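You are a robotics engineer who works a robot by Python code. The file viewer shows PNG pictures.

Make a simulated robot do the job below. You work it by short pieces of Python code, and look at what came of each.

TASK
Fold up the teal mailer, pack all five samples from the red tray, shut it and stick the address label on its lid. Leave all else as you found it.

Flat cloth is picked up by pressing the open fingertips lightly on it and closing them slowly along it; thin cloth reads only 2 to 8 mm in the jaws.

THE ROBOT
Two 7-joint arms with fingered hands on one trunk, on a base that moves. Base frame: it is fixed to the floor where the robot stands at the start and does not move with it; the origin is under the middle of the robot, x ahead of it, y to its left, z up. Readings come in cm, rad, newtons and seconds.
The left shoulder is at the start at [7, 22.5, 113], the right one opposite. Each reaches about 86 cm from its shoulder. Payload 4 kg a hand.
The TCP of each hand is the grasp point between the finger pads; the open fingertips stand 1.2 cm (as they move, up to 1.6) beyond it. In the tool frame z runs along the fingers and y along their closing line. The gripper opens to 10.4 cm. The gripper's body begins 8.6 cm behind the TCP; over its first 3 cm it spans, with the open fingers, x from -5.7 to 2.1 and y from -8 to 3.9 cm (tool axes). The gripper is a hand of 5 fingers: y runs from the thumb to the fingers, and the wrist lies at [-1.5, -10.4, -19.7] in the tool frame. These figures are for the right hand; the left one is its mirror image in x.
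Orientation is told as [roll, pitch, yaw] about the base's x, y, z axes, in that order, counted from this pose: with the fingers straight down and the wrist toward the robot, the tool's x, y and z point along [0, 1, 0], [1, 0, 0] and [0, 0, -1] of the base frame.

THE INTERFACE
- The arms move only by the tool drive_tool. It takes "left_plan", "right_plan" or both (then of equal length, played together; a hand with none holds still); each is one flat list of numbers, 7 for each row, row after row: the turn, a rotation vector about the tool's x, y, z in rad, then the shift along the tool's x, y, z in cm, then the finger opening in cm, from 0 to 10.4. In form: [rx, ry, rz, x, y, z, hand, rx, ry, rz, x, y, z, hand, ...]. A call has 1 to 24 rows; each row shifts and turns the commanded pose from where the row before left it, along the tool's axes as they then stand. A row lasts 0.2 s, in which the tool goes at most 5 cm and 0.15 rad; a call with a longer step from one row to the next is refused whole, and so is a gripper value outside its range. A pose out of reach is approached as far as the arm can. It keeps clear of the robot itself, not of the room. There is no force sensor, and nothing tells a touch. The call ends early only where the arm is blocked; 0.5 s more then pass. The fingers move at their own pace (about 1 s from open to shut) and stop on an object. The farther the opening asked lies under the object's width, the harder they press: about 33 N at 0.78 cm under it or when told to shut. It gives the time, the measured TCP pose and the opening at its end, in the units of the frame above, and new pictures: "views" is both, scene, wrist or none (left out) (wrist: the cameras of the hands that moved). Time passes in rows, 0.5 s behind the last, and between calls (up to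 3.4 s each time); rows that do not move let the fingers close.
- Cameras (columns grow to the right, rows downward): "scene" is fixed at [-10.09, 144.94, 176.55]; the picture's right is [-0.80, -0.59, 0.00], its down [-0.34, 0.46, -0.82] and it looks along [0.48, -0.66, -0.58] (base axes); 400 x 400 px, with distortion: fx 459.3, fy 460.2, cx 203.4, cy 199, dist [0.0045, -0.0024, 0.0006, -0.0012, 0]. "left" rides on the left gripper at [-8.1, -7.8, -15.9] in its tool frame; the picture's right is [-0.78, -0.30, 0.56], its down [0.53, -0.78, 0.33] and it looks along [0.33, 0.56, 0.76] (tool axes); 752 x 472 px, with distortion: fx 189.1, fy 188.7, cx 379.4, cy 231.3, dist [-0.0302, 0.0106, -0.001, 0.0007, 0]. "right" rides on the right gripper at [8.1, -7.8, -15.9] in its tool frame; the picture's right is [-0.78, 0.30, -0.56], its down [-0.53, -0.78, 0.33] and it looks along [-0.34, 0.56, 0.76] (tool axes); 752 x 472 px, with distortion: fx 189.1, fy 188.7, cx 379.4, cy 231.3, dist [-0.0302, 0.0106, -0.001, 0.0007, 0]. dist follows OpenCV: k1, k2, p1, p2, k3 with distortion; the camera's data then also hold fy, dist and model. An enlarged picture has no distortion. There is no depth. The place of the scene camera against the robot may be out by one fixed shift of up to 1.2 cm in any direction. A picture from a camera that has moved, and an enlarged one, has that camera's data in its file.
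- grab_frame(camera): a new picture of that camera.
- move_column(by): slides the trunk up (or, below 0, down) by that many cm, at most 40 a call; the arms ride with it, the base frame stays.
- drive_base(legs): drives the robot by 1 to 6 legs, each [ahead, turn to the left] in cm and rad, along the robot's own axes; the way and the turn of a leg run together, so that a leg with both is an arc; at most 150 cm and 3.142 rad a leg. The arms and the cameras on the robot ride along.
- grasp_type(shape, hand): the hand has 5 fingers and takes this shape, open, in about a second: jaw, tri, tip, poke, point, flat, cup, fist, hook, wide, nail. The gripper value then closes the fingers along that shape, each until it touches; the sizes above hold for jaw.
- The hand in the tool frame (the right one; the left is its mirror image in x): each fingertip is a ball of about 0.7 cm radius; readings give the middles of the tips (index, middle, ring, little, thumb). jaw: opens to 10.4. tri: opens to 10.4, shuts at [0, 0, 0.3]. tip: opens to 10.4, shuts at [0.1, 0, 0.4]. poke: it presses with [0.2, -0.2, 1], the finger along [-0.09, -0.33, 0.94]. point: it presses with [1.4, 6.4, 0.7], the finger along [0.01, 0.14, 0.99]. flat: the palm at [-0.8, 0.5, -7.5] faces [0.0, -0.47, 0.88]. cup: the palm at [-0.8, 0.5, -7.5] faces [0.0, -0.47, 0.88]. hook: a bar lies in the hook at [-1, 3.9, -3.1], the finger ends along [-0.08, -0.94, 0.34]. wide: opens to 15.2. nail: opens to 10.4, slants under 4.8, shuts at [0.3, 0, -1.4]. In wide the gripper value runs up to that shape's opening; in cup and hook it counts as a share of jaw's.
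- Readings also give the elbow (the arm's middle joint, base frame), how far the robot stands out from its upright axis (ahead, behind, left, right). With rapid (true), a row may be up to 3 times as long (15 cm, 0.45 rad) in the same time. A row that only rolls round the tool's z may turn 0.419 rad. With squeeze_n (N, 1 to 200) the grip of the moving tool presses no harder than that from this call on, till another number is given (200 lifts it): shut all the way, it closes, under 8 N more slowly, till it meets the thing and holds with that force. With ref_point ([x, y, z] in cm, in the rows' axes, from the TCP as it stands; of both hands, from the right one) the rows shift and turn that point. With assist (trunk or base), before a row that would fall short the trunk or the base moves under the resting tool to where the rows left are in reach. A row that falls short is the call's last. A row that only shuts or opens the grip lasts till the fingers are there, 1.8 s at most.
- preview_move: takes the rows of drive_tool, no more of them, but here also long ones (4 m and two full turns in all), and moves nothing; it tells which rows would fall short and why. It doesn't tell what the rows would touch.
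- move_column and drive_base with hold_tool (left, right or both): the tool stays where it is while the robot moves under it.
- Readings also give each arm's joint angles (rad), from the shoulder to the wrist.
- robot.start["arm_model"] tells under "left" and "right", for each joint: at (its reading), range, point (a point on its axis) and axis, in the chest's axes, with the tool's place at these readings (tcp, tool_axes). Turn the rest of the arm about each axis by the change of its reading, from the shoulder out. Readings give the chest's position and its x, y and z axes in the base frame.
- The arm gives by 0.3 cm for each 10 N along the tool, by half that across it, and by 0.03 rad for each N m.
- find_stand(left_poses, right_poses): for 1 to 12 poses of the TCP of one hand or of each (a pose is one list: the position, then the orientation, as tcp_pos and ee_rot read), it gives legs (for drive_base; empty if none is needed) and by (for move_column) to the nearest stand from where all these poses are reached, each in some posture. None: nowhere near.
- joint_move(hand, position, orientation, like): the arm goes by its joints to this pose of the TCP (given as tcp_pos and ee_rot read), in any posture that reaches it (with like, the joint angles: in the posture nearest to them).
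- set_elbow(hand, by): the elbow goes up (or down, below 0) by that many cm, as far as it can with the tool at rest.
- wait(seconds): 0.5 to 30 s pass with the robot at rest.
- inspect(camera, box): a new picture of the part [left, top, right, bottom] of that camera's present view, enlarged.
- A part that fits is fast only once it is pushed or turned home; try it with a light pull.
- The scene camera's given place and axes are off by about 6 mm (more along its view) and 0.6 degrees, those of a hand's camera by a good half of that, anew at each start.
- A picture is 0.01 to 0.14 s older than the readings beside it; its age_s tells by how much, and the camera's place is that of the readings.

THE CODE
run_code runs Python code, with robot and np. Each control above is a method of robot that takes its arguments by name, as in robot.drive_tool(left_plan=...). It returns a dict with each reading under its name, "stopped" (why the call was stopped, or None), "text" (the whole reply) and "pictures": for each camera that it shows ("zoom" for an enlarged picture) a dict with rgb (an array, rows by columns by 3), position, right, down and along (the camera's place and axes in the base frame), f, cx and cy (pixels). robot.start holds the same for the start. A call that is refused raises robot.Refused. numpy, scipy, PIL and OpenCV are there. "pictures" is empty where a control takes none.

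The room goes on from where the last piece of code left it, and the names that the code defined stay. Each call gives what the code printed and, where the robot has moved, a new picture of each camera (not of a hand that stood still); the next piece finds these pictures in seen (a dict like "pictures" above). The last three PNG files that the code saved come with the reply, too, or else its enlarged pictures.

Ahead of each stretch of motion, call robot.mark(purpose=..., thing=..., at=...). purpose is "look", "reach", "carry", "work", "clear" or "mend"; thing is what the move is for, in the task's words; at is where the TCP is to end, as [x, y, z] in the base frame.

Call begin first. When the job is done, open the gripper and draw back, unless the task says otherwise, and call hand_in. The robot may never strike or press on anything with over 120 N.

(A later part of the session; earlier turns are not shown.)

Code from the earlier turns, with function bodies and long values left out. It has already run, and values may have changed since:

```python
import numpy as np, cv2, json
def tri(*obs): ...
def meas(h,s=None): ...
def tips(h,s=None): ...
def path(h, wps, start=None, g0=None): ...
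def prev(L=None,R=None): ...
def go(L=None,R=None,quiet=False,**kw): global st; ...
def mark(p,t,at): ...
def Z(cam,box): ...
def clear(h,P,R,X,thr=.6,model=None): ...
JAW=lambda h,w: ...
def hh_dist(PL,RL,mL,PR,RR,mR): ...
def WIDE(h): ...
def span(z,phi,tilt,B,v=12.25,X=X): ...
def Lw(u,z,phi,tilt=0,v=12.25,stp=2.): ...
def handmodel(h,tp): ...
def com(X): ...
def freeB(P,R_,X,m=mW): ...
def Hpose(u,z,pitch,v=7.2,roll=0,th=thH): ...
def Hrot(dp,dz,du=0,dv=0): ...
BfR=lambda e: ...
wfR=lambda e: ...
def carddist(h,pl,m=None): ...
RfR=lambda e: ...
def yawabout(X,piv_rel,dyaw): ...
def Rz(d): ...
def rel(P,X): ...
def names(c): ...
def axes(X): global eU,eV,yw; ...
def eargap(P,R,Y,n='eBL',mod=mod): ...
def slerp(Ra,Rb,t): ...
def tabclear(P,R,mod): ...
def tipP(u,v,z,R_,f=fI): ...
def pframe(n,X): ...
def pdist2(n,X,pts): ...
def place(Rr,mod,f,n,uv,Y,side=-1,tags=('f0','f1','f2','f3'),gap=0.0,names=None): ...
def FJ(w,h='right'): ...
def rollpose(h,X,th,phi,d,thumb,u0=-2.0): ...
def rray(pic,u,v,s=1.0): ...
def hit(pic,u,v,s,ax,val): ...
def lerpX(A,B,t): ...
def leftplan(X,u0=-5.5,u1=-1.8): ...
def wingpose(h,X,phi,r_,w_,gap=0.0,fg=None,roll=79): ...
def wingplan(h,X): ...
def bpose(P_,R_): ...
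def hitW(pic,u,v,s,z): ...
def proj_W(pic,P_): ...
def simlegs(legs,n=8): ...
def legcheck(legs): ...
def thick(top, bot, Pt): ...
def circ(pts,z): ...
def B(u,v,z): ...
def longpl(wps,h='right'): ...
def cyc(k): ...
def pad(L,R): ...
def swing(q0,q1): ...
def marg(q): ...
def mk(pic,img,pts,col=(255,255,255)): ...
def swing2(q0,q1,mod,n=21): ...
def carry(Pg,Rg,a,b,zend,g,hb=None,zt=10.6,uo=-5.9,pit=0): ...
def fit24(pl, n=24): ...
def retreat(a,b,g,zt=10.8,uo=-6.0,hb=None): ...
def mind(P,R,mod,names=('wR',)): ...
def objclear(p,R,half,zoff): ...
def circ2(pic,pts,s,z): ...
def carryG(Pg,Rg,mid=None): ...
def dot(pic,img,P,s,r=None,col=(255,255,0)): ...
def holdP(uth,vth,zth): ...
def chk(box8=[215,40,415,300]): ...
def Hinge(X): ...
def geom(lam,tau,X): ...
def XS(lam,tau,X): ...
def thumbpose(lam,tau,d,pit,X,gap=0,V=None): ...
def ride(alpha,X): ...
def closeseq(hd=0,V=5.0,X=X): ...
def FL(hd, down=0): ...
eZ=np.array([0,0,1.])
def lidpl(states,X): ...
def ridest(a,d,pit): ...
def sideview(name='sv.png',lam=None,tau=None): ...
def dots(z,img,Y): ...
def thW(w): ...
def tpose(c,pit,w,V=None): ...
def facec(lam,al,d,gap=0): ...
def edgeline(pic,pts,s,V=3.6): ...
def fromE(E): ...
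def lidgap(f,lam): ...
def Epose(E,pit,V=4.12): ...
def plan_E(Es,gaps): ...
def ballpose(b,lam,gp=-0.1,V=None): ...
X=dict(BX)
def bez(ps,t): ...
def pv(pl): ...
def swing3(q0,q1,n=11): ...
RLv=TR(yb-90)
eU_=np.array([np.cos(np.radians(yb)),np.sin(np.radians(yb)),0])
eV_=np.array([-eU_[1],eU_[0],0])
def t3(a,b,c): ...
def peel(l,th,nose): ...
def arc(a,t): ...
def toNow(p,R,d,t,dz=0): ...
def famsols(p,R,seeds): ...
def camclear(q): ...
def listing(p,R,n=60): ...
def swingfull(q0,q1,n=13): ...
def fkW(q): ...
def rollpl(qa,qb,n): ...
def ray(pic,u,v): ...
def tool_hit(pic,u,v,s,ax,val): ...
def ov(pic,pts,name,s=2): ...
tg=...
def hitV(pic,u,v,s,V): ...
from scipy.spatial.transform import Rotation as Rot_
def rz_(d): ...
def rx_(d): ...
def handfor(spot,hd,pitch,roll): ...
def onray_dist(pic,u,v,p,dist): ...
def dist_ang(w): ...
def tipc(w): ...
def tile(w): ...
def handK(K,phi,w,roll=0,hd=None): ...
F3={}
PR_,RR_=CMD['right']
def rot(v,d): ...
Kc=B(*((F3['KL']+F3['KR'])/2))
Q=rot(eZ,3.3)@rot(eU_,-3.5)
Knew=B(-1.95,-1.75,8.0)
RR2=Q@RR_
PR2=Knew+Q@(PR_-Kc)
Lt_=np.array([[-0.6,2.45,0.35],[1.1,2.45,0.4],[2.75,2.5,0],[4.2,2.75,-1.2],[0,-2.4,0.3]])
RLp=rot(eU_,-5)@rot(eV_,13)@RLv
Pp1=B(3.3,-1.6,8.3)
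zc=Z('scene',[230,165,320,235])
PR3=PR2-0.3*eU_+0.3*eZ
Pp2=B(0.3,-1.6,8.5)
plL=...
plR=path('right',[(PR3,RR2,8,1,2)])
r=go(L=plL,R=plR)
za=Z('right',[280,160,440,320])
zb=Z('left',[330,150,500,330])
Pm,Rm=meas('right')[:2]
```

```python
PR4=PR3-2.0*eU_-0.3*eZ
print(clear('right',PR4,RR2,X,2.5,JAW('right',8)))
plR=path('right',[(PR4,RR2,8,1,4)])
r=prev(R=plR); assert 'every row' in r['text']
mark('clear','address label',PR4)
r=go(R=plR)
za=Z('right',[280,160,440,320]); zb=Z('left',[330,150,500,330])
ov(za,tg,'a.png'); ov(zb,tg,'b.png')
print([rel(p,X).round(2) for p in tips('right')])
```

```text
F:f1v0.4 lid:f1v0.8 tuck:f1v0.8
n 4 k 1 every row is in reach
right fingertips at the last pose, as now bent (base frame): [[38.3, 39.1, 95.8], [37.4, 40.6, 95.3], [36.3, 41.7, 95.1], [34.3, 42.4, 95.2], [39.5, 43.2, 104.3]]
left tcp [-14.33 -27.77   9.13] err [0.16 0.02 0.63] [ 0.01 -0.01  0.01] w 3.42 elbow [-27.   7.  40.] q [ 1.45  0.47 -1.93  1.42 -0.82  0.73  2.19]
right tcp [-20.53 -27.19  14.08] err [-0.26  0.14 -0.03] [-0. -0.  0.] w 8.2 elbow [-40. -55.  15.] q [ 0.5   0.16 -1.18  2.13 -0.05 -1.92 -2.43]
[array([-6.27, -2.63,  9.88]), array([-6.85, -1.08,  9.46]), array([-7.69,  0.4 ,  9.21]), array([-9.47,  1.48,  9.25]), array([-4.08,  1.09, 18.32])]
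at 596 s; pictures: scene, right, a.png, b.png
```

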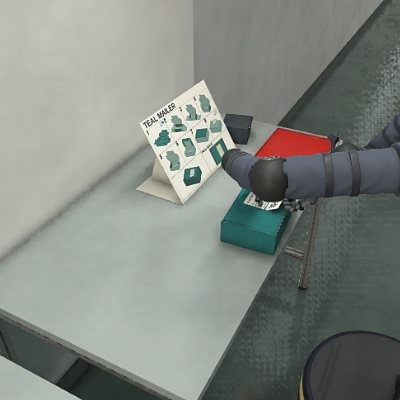

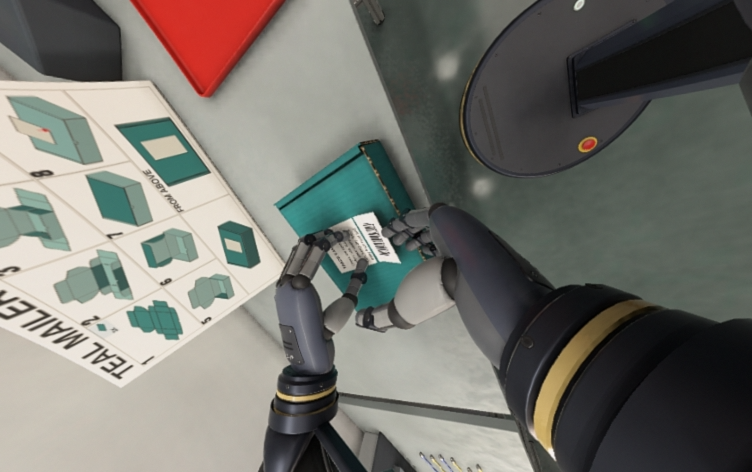

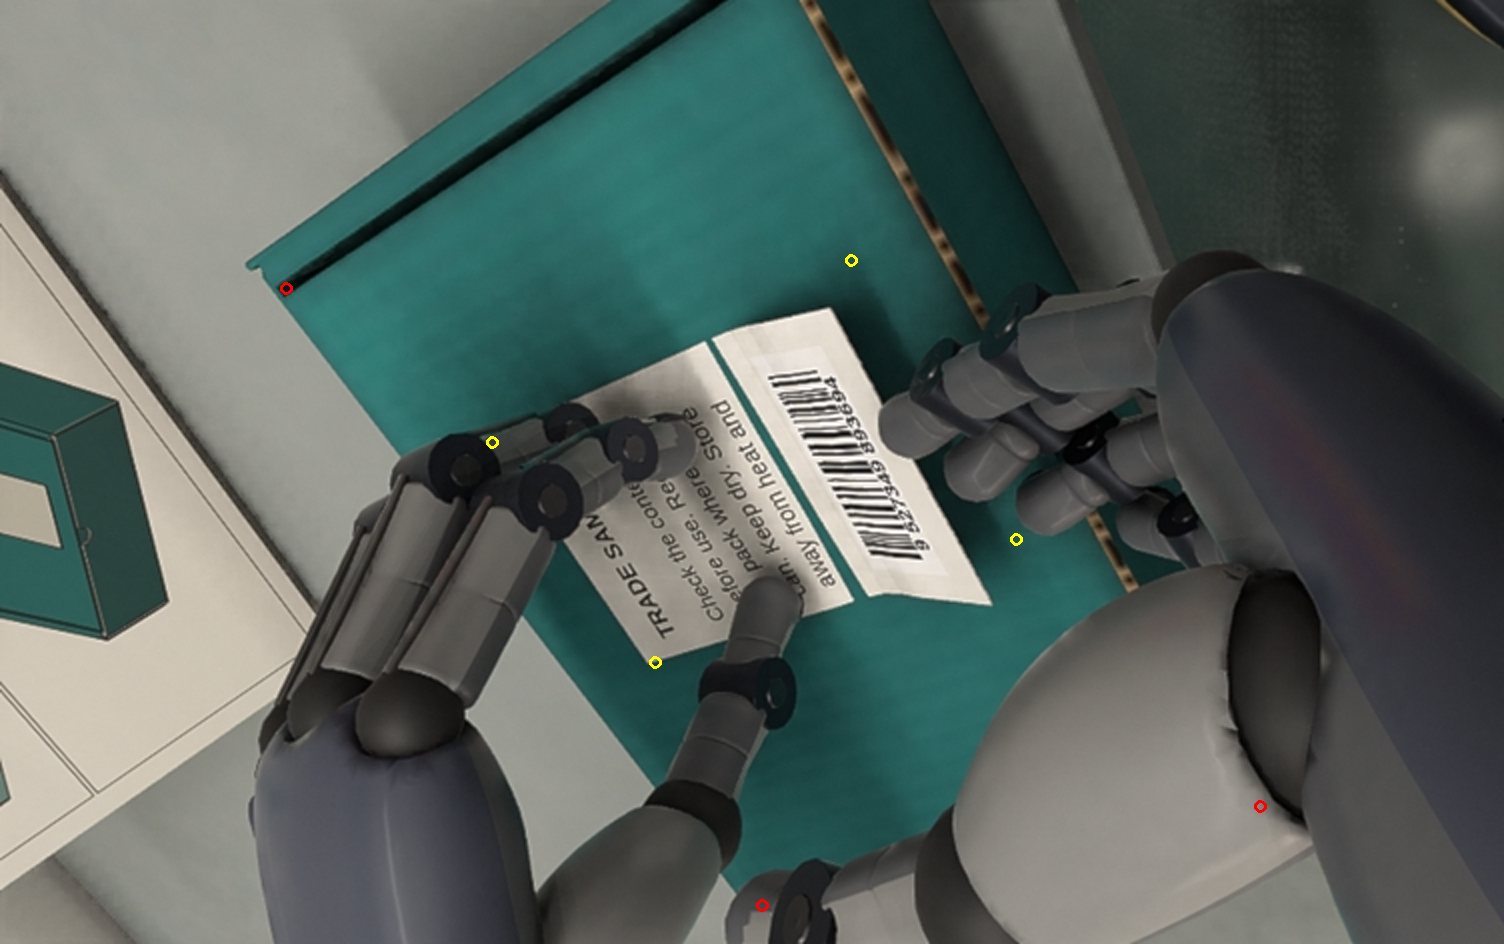

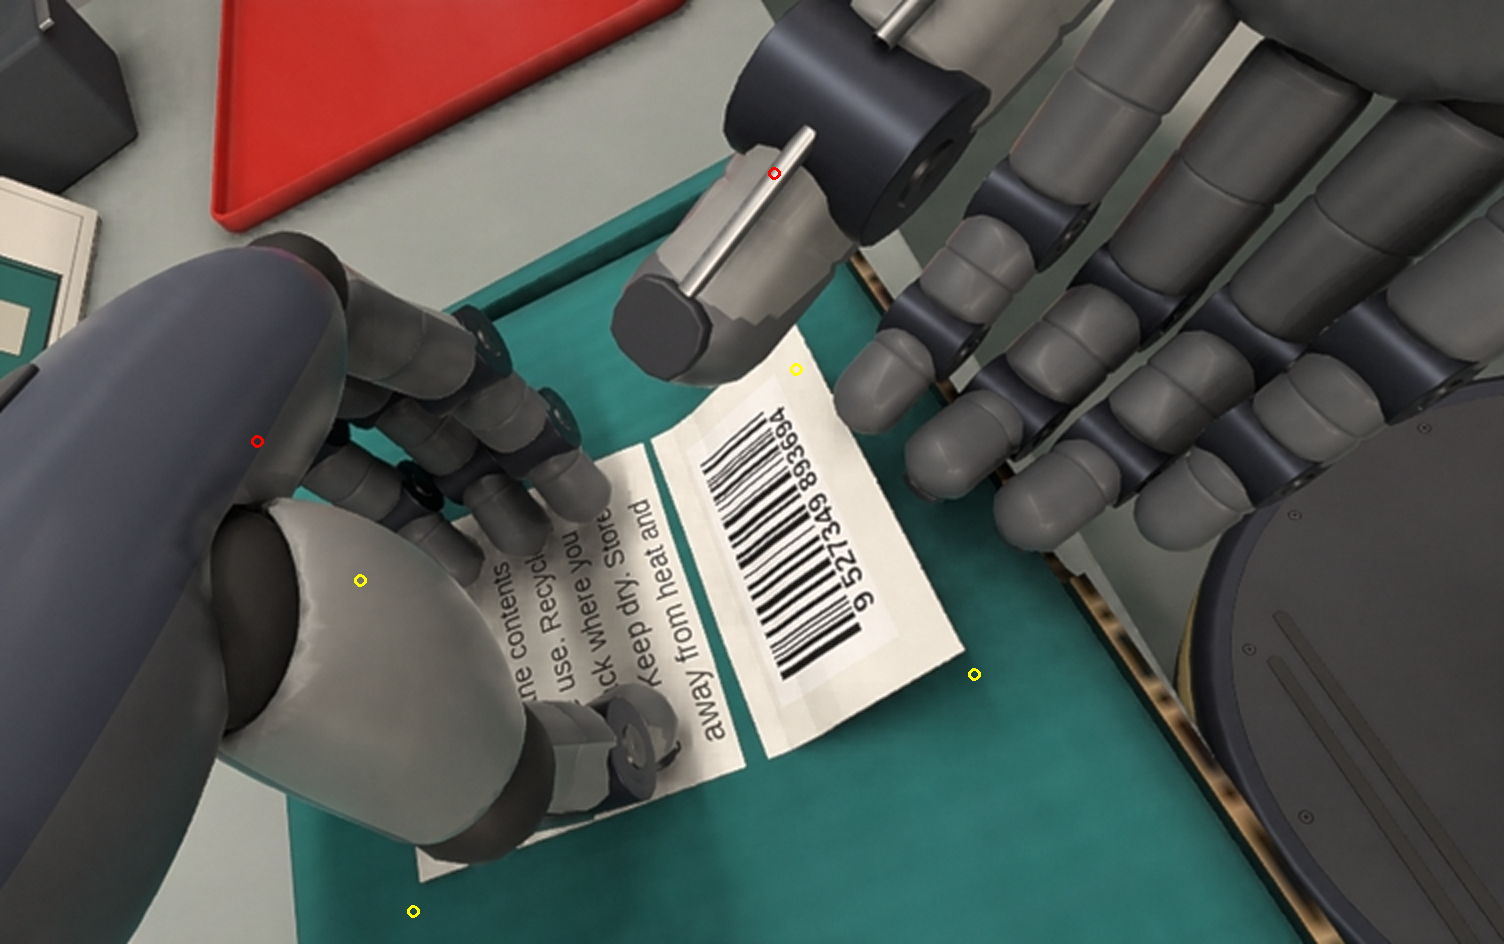

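```python
t=tri((za,991/2,605/2),(zb,965/2,651/2)); NLp=rel(t[0],X); print('NL',NLp,t[1])
print('NR',onray_dist(za,830,308,NLp,7.6))
print('FL',rel(tri((za,648/2,664/2),(zb,420/2,882/2))[0],X))
print('crease L',rel(tri((za,854/2,600/2),(zb,746/2,766/2))[0],X),'crease R',rel(tri((za,705/2,342/2),(zb,642/2,443/2))[0],X))
z1=Z('right',[370,205,410,245]); z2=Z('left',[410,205,460,255])
ov(z1,[],'a.png',1); ov(z2,[],'b.png',1)
zc=Z('scene',[230,165,320,235]); ov(zc,[],'c.png',3)
```

```text
NL [-5.47  2.31  9.74] [0.11, 0.11]
NR [array([-5.87, -5.28,  9.91]), array([-4.29, -4.62,  6.83])]
FL [5.26 1.77 8.32]
crease L [-1.32  2.07  7.99] crease R [-1.8  -5.37  7.96]
at 596 s; pictures: a.png, b.png, c.png
```

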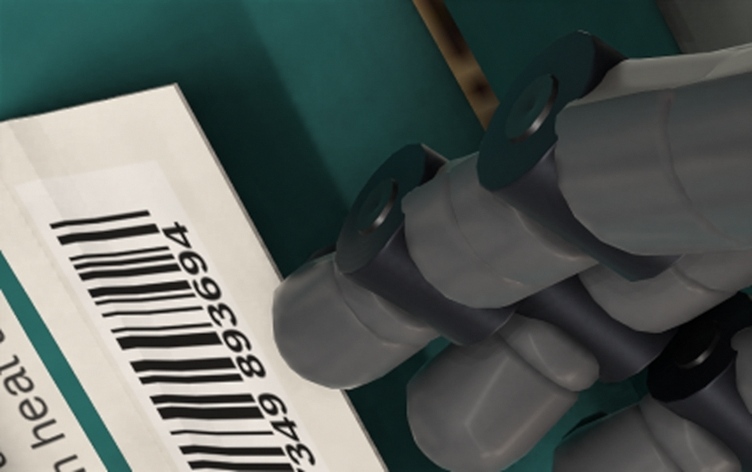

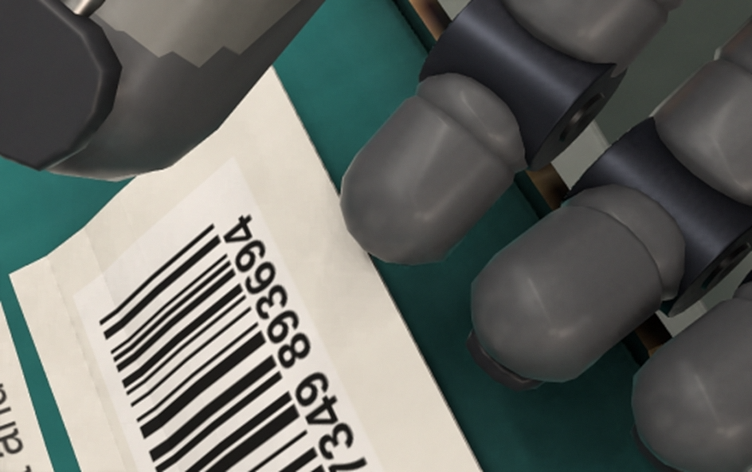

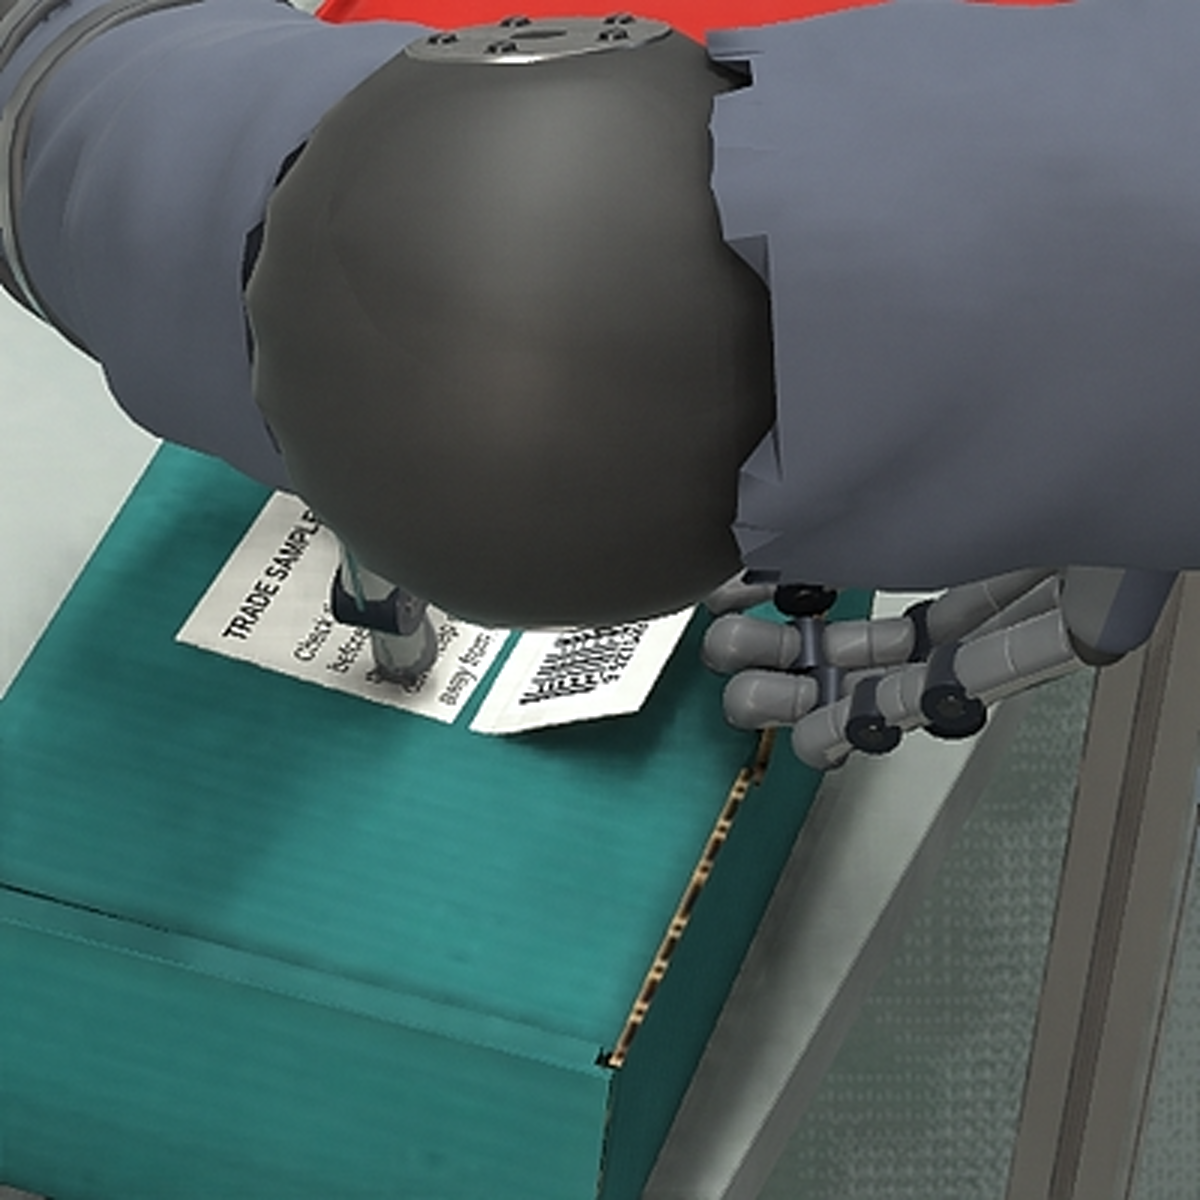

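```python
PR5=PR4-3.2*eU_+0.5*eZ
RR5=rot(eV_,-3)@RR2
print(clear('right',PR4-1.2*eU_+0.1*eZ,RR2,X,2.5,JAW('right',8)),clear('right',PR5,RR5,X,2.5,JAW('right',8)))
plR=path('right',[(PR4-1.2*eU_+0.1*eZ,RR2,8,1,2),(PR5,RR5,8,1,2)])
r=prev(R=plR); assert 'every row' in r['text']
mark('clear','address label',PR5)
r=go(R=plR)
za=Z('right',[280,160,440,320]); zb=Z('left',[330,150,500,330])
ov(za,tg,'a.png'); ov(zb,tg,'b.png')
print([rel(p,X).round(2) for p in tips('right')])
```

```text
F:f1v0.9 lid:f2v1.2 tuck:f2v1.2 F:f1v1.8 lid:f1v2.2 tuck:f1v2.2
n 5 k 1 every row is in reach
right fingertips at the last pose, as now bent (base frame): [[35.4, 38.4, 96.2], [34.5, 39.9, 95.8], [33.4, 41.0, 95.5], [31.5, 41.7, 95.5], [36.2, 42.4, 104.8]]
left tcp [-14.31 -27.75   9.08] err [0.18 0.04 0.58] [ 0.01 -0.01  0.01] w 3.56 elbow [-27.   7.  40.] q [ 1.45  0.47 -1.93  1.42 -0.82  0.73  2.19]
right tcp [-23.76 -27.46  14.63] err [-0.3   0.13  0.02] [ 0. -0.  0.] w 8.2 elbow [-41. -56.  15.] q [ 0.47  0.18 -1.28  2.21 -0.16 -1.96 -2.38]
[array([-9.28, -2.62, 10.4 ]), array([-9.83, -1.07,  9.95]), array([-10.65,   0.41,   9.66]), array([-12.43,   1.49,   9.61]), array([-7.56,  1.06, 18.96])]
at 597 s; pictures: scene, right, a.png, b.png
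```

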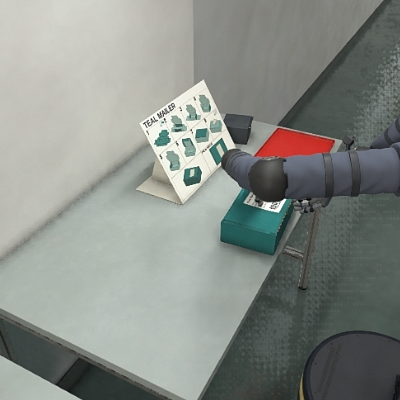

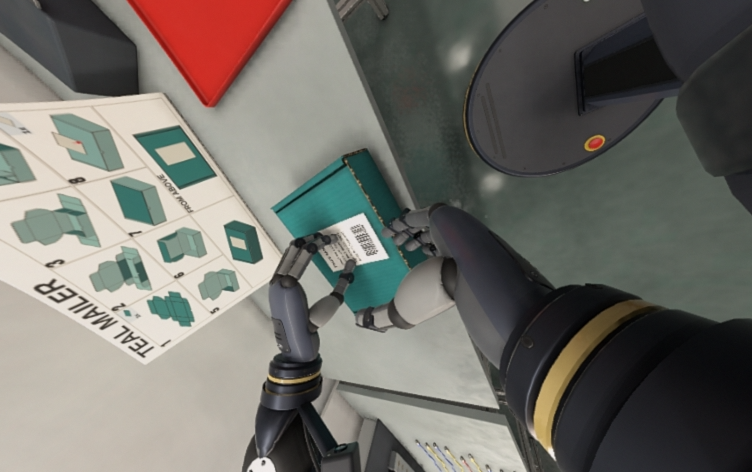

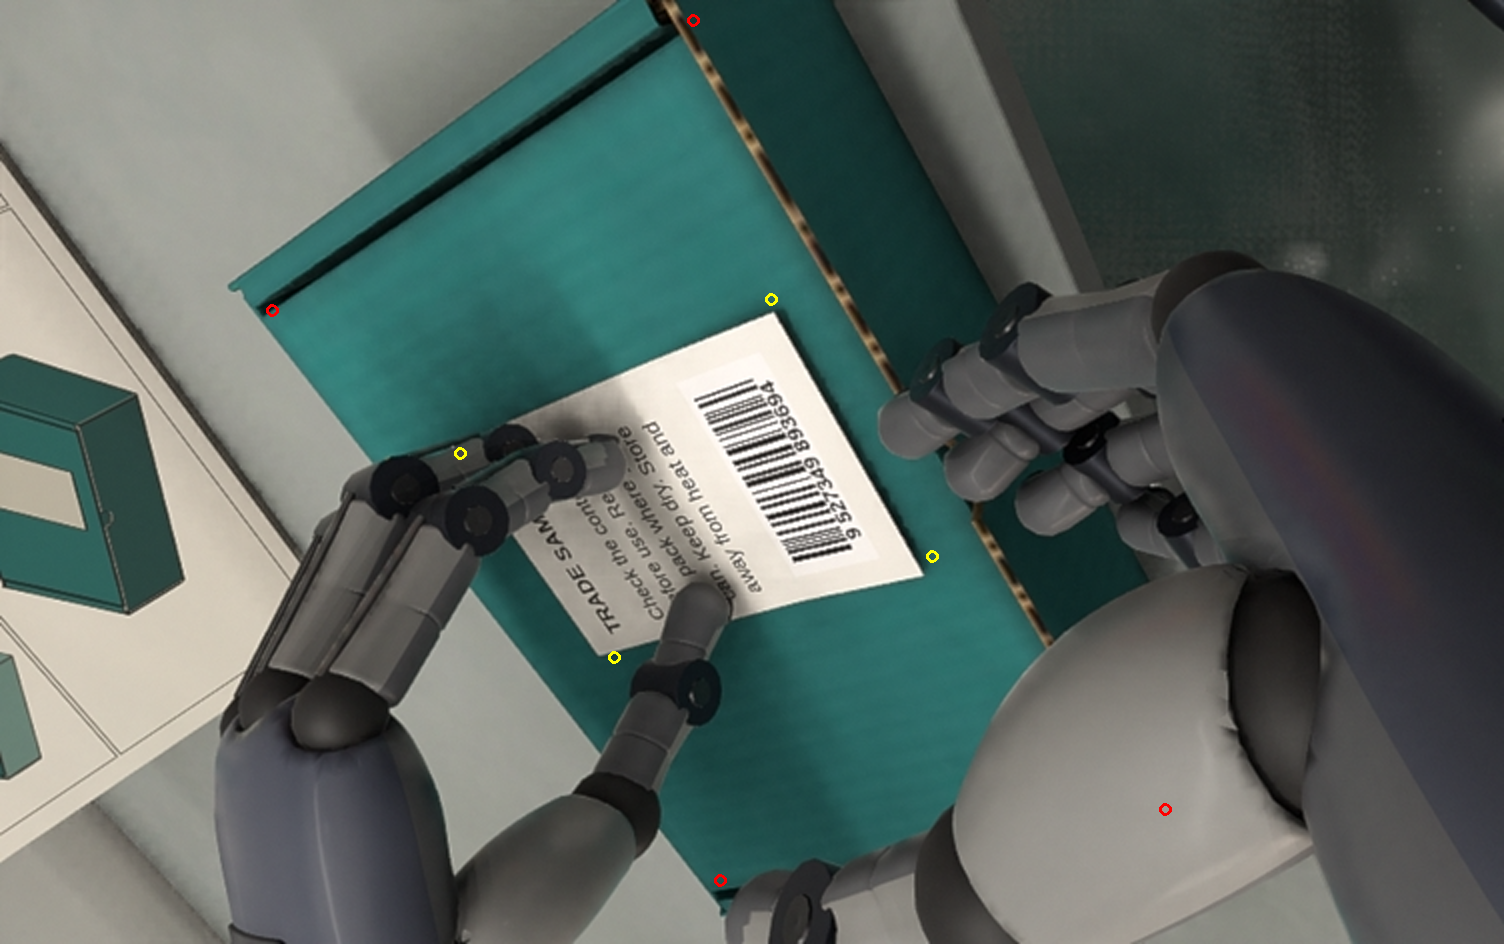

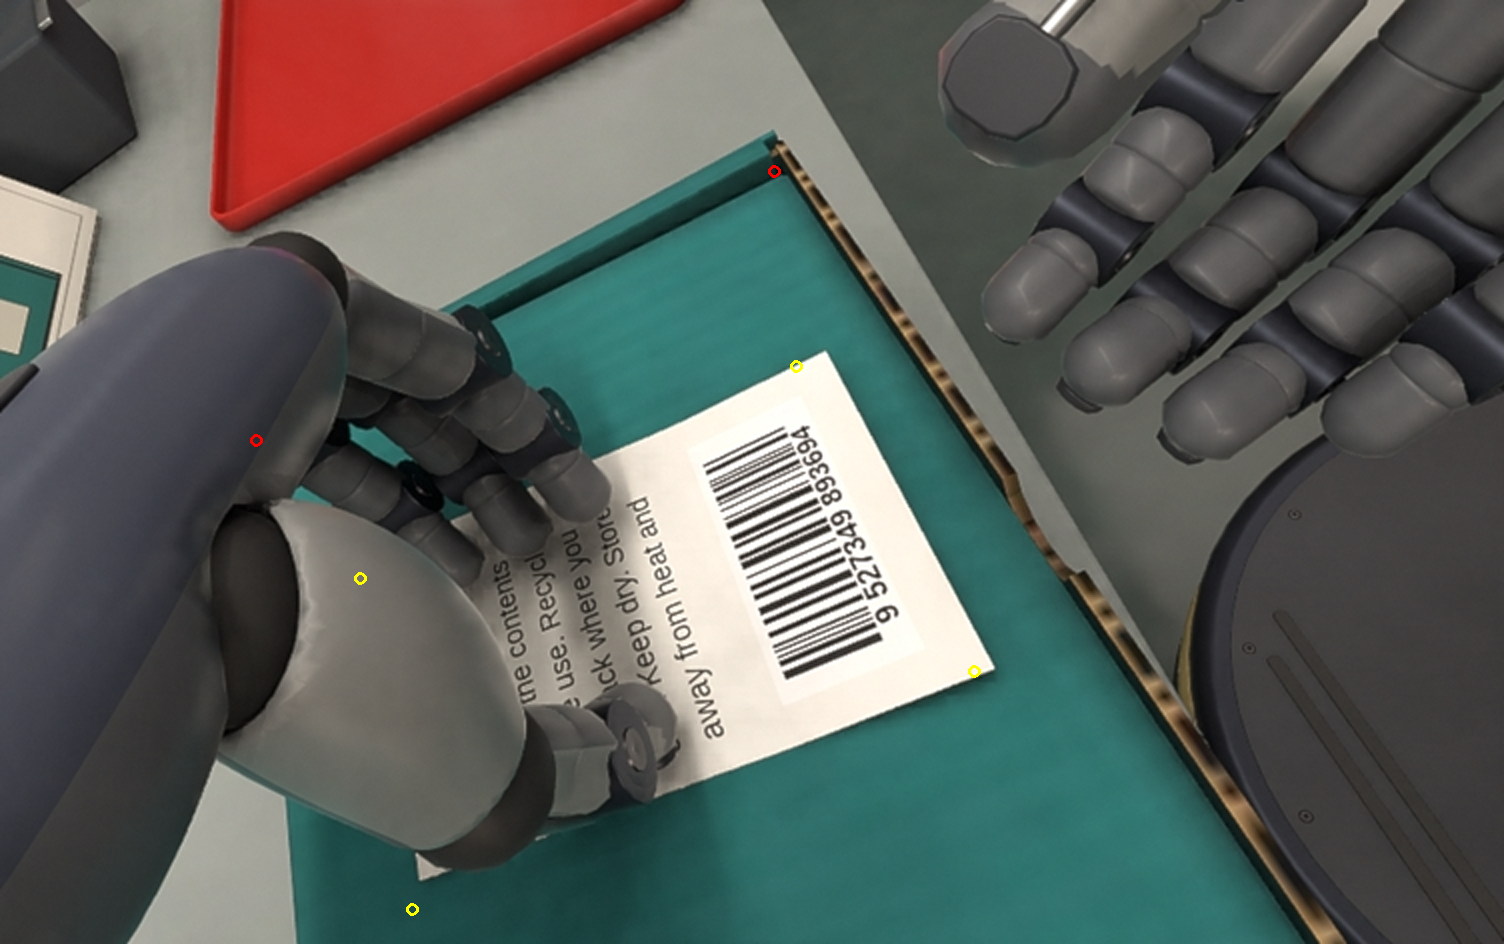

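```python
PRr=B(-12,-17,22); RRr=FL(12,0)
plR=path('right',[(PR5-1.5*eU_-3.0*eV_+3.0*eZ,slerp(RR5,RRr,0.3) if False else rot(eV_,-4)@RR5,9,3,2),(PRr,RRr,10.4,3,5)])
Pp3=B(-4.6,-1.6,8.3)
plL=path('left',[(Pp2,RLp,3.5,3,1),(B(0.0,-1.6,10.0),RLp,3.5,3,1),(B(-2.3,-1.6,10.6),RLp,3.5,3,2),(B(-4.4,-1.6,10.1),RLp,3.5,3,1),(B(-4.6,-1.6,9.1),RLp,3.5,3,1),(Pp3,RLp,3.5,3,2),(Pp3,RLp,3.5,3,1)])
for i in range(len(plL)):
    a_=plL[i]; b_=plR[min(i,len(plR)-1)]
    print(i,hh_dist(a_[0],a_[1],JAW('left',3.5),b_[0],b_[1],JAW('right',b_[2])),clear('right',b_[0],b_[1],X,2.5,JAW('right',b_[2])))
r=prev(L=plL,R=plR)
```

```text
0 palm-th 8.0 
1 f0-f0 8.3 
2 f0-f1 8.0 
3 f0-f1 7.8 
4 f0-f2 7.1 
5 f0-f2 8.6 
6 f0-f2 10.6 
7 f0-f2 10.7 
8 f0-f2 10.7 
n 9 k 1 right hand would fall short: row 4, 5, 6, 7 (row 4: joint 4 at its end (1 is at the shoulder); short by 1.0 cm and 0.017 rad; the last pose is in reach with the trunk moved by 10.0 cm; with assist the robot looks for a place from which the rows are in reach)
left fingertips at the last pose, as now bent (base frame): [[39.6, 37.9, 94.1], [41.1, 38.1, 93.8], [42.8, 38.6, 93.8], [44.5, 38.9, 94.7], [38.9, 42.9, 93.7]]
right fingertips at the last pose, as now bent (base frame): [[36.5, 23.3, 103.2], [35.9, 25.0, 103.2], [34.9, 26.4, 103.2], [33.1, 27.3, 103.2], [36.2, 24.0, 112.7]]
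at 597 s; pictures: scene
```

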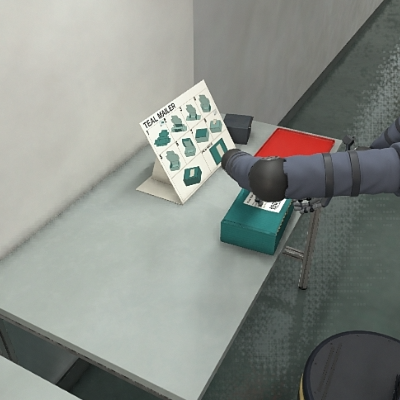

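```python
PRr=B(-6,-21,21); RRr=FL(12,4)
plR=path('right',[(PR5-0.3*eU_-3.5*eV_+3.0*eZ,rot(eV_,-4)@RR5,9,3,2),(PRr,RRr,10.4,3,6)])
for i in range(len(plL)):
    a_=plL[i]; b_=plR[min(i,len(plR)-1)]
    print(i,hh_dist(a_[0],a_[1],JAW('left',3.5),b_[0],b_[1],JAW('right',b_[2])),clear('right',b_[0],b_[1],X,2.5,JAW('right',b_[2])))
r=prev(L=plL,R=plR)
```

```text
0 palm-th 7.4 
1 f0-f0 7.2 
2 f0-f1 6.2 
3 f0-f2 5.7 
4 f0-f2 5.2 
5 f0-f3 7.1 
6 f0-f3 9.0 
7 f0-f3 11.2 
8 f0-f3 11.2 
n 9 k 1 right hand would fall short: row 5, 6, 7, 8 (row 5: joint 4 at its end (1 is at the shoulder); short by 0.5 cm and 0.017 rad; the last pose is in reach with the trunk moved by 5.0 cm; with assist the robot looks for a place from which the rows are in reach)
left fingertips at the last pose, as now bent (base frame): [[39.6, 37.9, 94.1], [41.1, 38.1, 93.8], [42.8, 38.6, 93.8], [44.5, 38.9, 94.7], [38.9, 42.9, 93.7]]
right fingertips at the last pose, as now bent (base frame): [[43.0, 20.8, 102.2], [42.4, 22.4, 102.2], [41.4, 23.8, 102.2], [39.6, 24.7, 102.3], [43.3, 21.6, 111.7]]
at 597 s; pictures: scene
```

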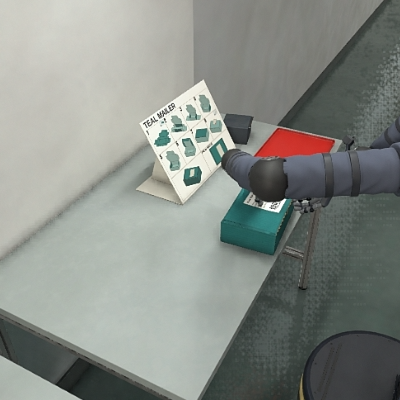

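```python
for tgt,hd,dn in ((B(-2,-24,19),14,8),(B(0,-24,20),14,10)):
    PRr=tgt; RRr=FL(hd,dn)
    plR=path('right',[(PR5+0.0*eU_-4.0*eV_+2.5*eZ,rot(eV_,-3)@RR5,9,3,2),(B(-6.5,-14,18),slerp(RR5,RRr,0.6) if False else rot(eU_,-5)@FL(hd+2,dn+3),10.4,3.5,3),(PRr,RRr,10.4,3.5,4)])
    r=prev(L=plL,R=plR)
    if 'every row' in r['text']: break
for i in range(len(plL)):
    a_=plL[i]; b_=plR[min(i,len(plR)-1)]
    print(i,hh_dist(a_[0],a_[1],JAW('left',3.5),b_[0],b_[1],JAW('right',b_[2])),clear('right',b_[0],b_[1],X,2.5,JAW('right',b_[2])))
print(PRr)
```

```text
n 9 k 1 every row is in reach
left fingertips at the last pose, as now bent (base frame): [[39.6, 37.9, 94.1], [41.1, 38.1, 93.8], [42.8, 38.6, 93.8], [44.5, 38.9, 94.7], [38.9, 42.9, 93.7]]
right fingertips at the last pose, as now bent (base frame): [[47.3, 18.7, 100.2], [46.6, 20.4, 100.2], [45.6, 21.7, 100.3], [43.8, 22.5, 100.5], [48.2, 19.8, 109.7]]
0 palm-th 7.2 
1 palm-th 7.0 
2 f0-f1 6.1 
3 f0-f2 5.8 
4 f0-f2 6.2 
5 f0-f3 7.3 
6 f1-f3 8.9 
7 f1-f3 10.7 
8 f1-f3 12.7 
[-15.  -50.3  19. ]
at 597 s; pictures: scene
```

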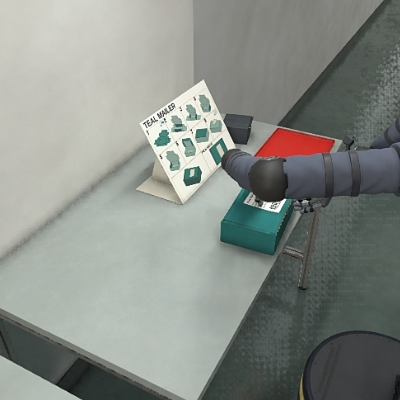

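```python
mark('work','address label',Pp3)
r=go(L=plL,R=plR)
zb=Z('left',[300,150,500,350]); ov(zb,tg,'b.png')
print([rel(p,X).round(2) for p in tips('left')])
```

```text
left tcp [-19.22 -28.09   8.93] err [0.15 0.09 0.63] [ 0.01 -0.    0.01] w 3.71 elbow [-27.   8.  41.] q [ 1.5   0.52 -2.01  1.63 -0.89  0.59  2.31]
right tcp [-15.25 -49.99  18.91] err [-0.26  0.31 -0.09] [-0. -0. -0.] w 10.2 elbow [-50. -78.  26.] q [ 0.27  0.97 -0.62  2.42  0.41 -1.27 -2.32]
[array([-5.07, -3.89,  8.87]), array([-3.51, -3.97,  8.51]), array([-1.83, -4.03,  8.57]), array([-0.04, -4.17,  9.38]), array([-4.79,  1.08,  8.43])]
at 600 s; pictures: scene, right, left, b.png
```

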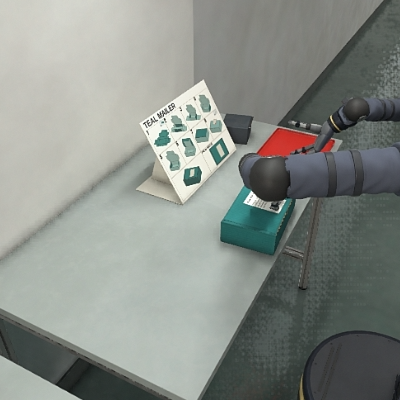

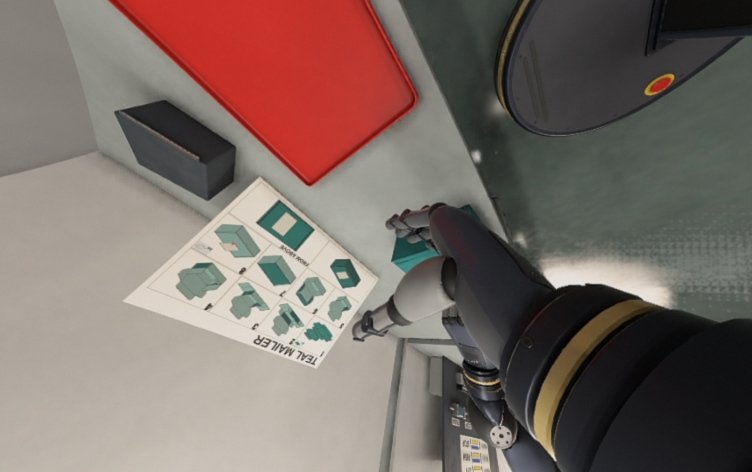

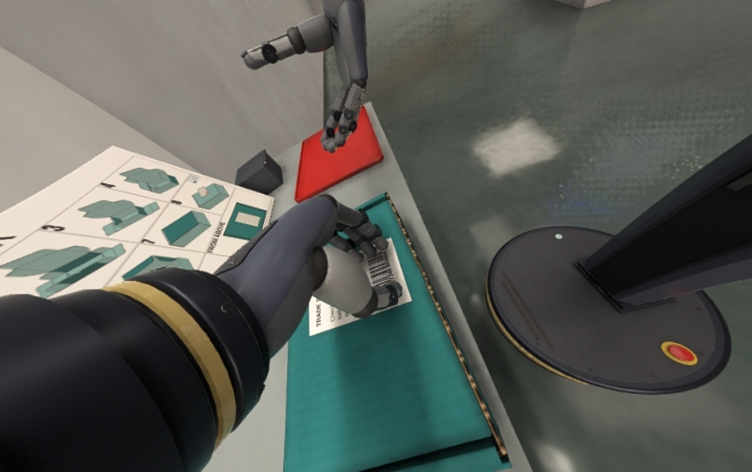

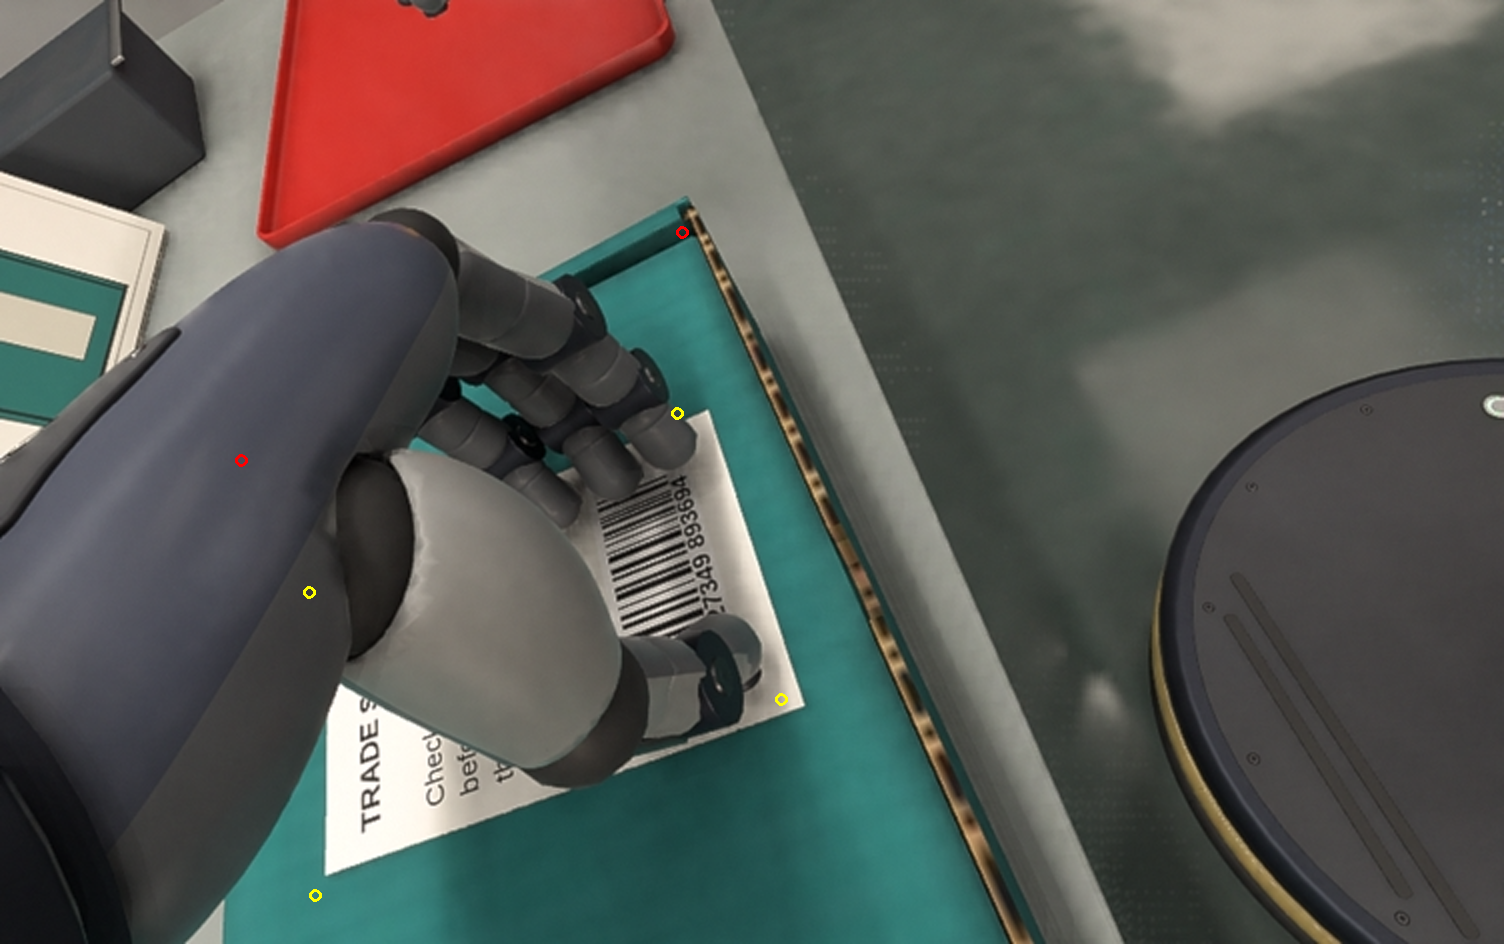

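```python
w_=[(B(-4.8,-1.5,10.0),RLp,2.6,3,1),(B(-5.3,-1.3,10.3),RLp,0.4,3,2),(B(-5.5,-1.2,9.3),RLp,0.4,3,1),(B(-5.5,-1.2,8.45),RLp,0.4,3,1),(B(-5.5,-1.2,8.45),RLp,0.4,3,2)]
for u0,u1,z1 in ((-5.5,-1.8,8.55),(-1.8,1.9,8.65)):
    w_+=[(B(u0+0.1,-1.2,9.9),RLp,0.4,3,1),(B((u0+u1)/2,-1.2,10.5),RLp,0.4,3,1),(B(u1-0.1,-1.2,10.0),RLp,0.4,3,1),(B(u1,-1.2,9.3),RLp,0.4,3,1),(B(u1,-1.2,z1),RLp,0.4,3,1),(B(u1,-1.2,z1),RLp,0.4,3,2)]
plL=path('left',w_)
print(len(plL))
r=prev(L=plL); assert 'every row' in r['text']
mark('work','address label',w_[-1][0])
r=go(L=plL)
print([rel(p,X).round(2) for p in tips('left')])
zb=Z('left',[300,150,500,350]); ov(zb,tg,'b.png')
PLr=B(-1,20,23)
plL=path('left',[(B(1.9,-1.0,11.0),RLp,0.4,3,1),(B(1.5,3,15.5),RLp,5,3.5,2),(PLr,RLv,10.4,3.5,5)])
r=prev(L=plL)
```

```text
21
n 21 k 1 every row is in reach
left fingertips at the last pose, as now bent (base frame): [[45.8, 39.8, 94.5], [47.3, 40.1, 94.1], [49.0, 40.5, 94.2], [50.7, 40.8, 95.0], [45.0, 44.8, 94.1]]
left tcp [-12.86 -27.45   9.13] err [ 0.07 -0.19  0.48] [-0.01 -0.01  0.  ] w 0.54 elbow [-27.   6.  40.] q [ 1.43  0.46 -1.9   1.35 -0.79  0.77  2.13]
right tcp [-15.23 -50.03  18.88] err [-0.23  0.27 -0.12] [-0.  0. -0.] w 10.2 elbow [-49. -78.  25.] q [ 0.27  0.97 -0.62  2.42  0.41 -1.27 -2.32]
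[array([ 1.2 , -2.33,  8.9 ]), array([ 2.93, -2.26,  8.6 ]), array([ 4.68, -2.25,  8.8 ]), array([ 6.38, -2.55,  9.54]), array([ 1.89, -0.49,  8.67])]
n 9 k 1 every row is in reach
left fingertips at the last pose, as now bent (base frame): [[37.5, 61.2, 108.5], [39.2, 61.7, 108.6], [40.7, 62.1, 109.0], [42.4, 62.1, 110.1], [37.7, 63.2, 108.6]]
at 604 s; pictures: scene, left, b.png
```

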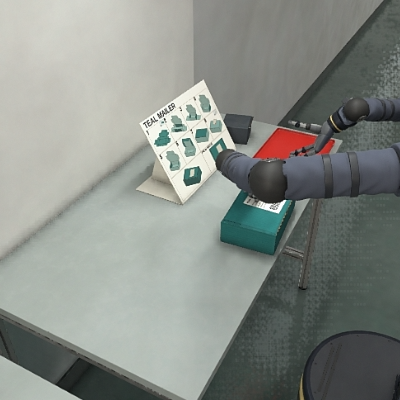

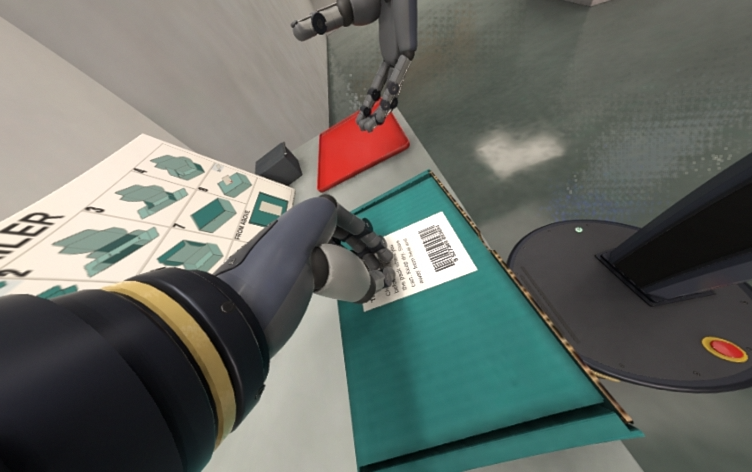

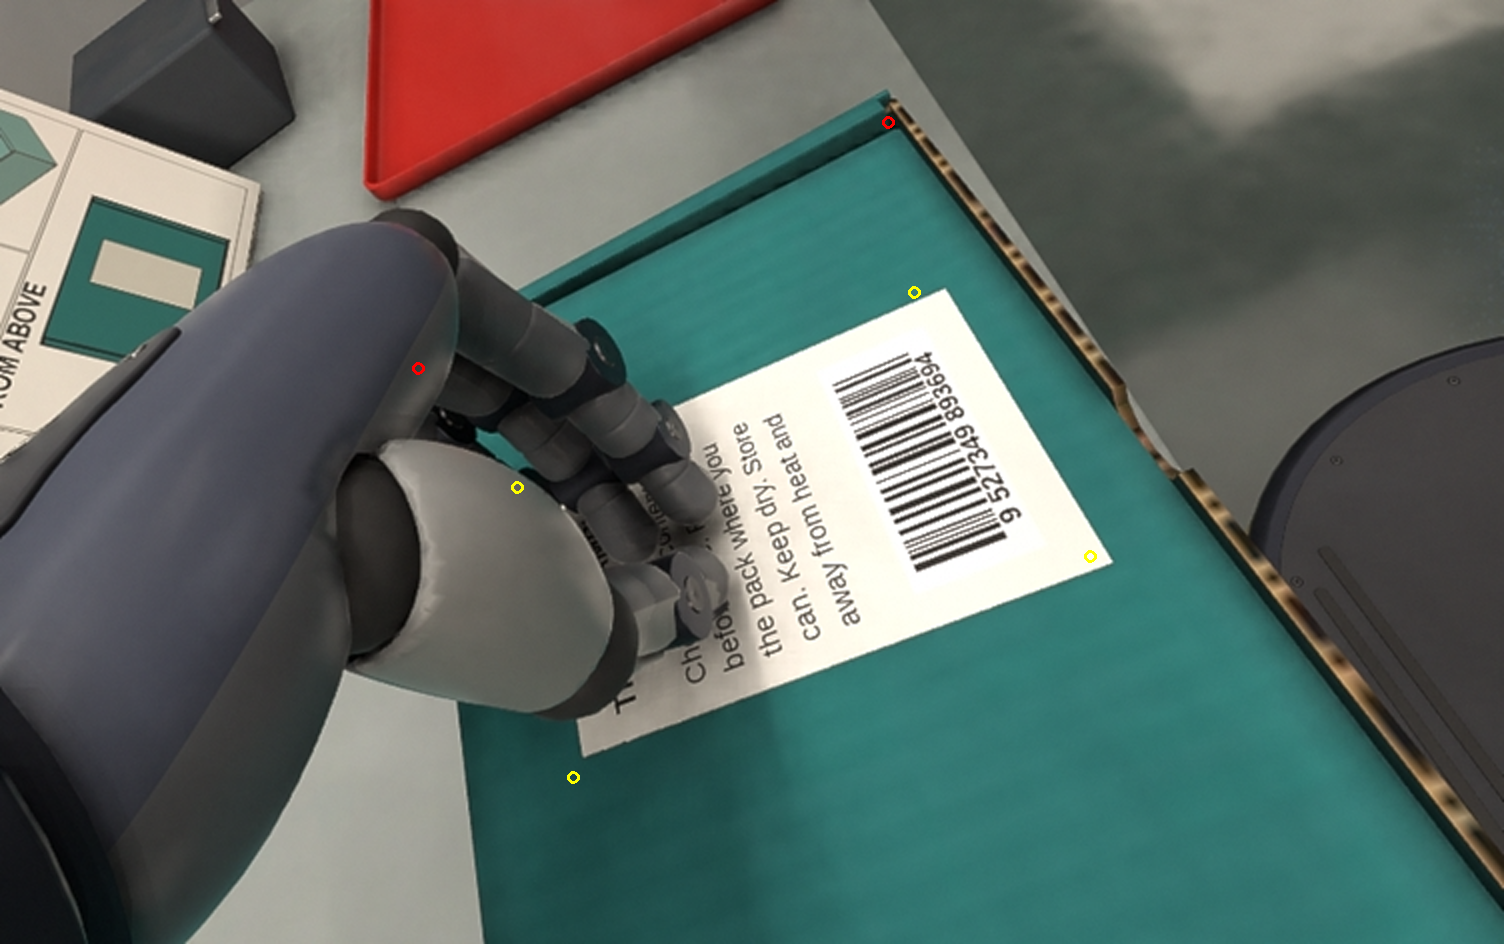

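```python
assert 'every row' in r['text']
mark('clear','teal mailer',PLr)
r=go(L=plL)
zb=Z('left',[330,130,500,290]); ov(zb,tg,'a.png')
zc=Z('scene',[205,160,315,270]); ov(zc,[],'b.png',3)
za=Z('right',[360,180,510,300]); ov(za,[],'c.png',1)
```

```text
left tcp [-17.62  -6.41  23.07] err [-0.11 -0.05  0.07] [ 0. -0. -0.] w 9.65 elbow [-42.  22.  48.] q [ 1.86  1.12 -1.97  1.86 -0.96  0.99  2.14]
right tcp [-15.05 -50.1   18.91] err [-0.05  0.2  -0.09] [-0. -0. -0.] w 10.2 elbow [-50. -78.  26.] q [ 0.27  0.97 -0.62  2.42  0.4  -1.27 -2.32]
at 608 s; pictures: scene, left, a.png, b.png, c.png
```

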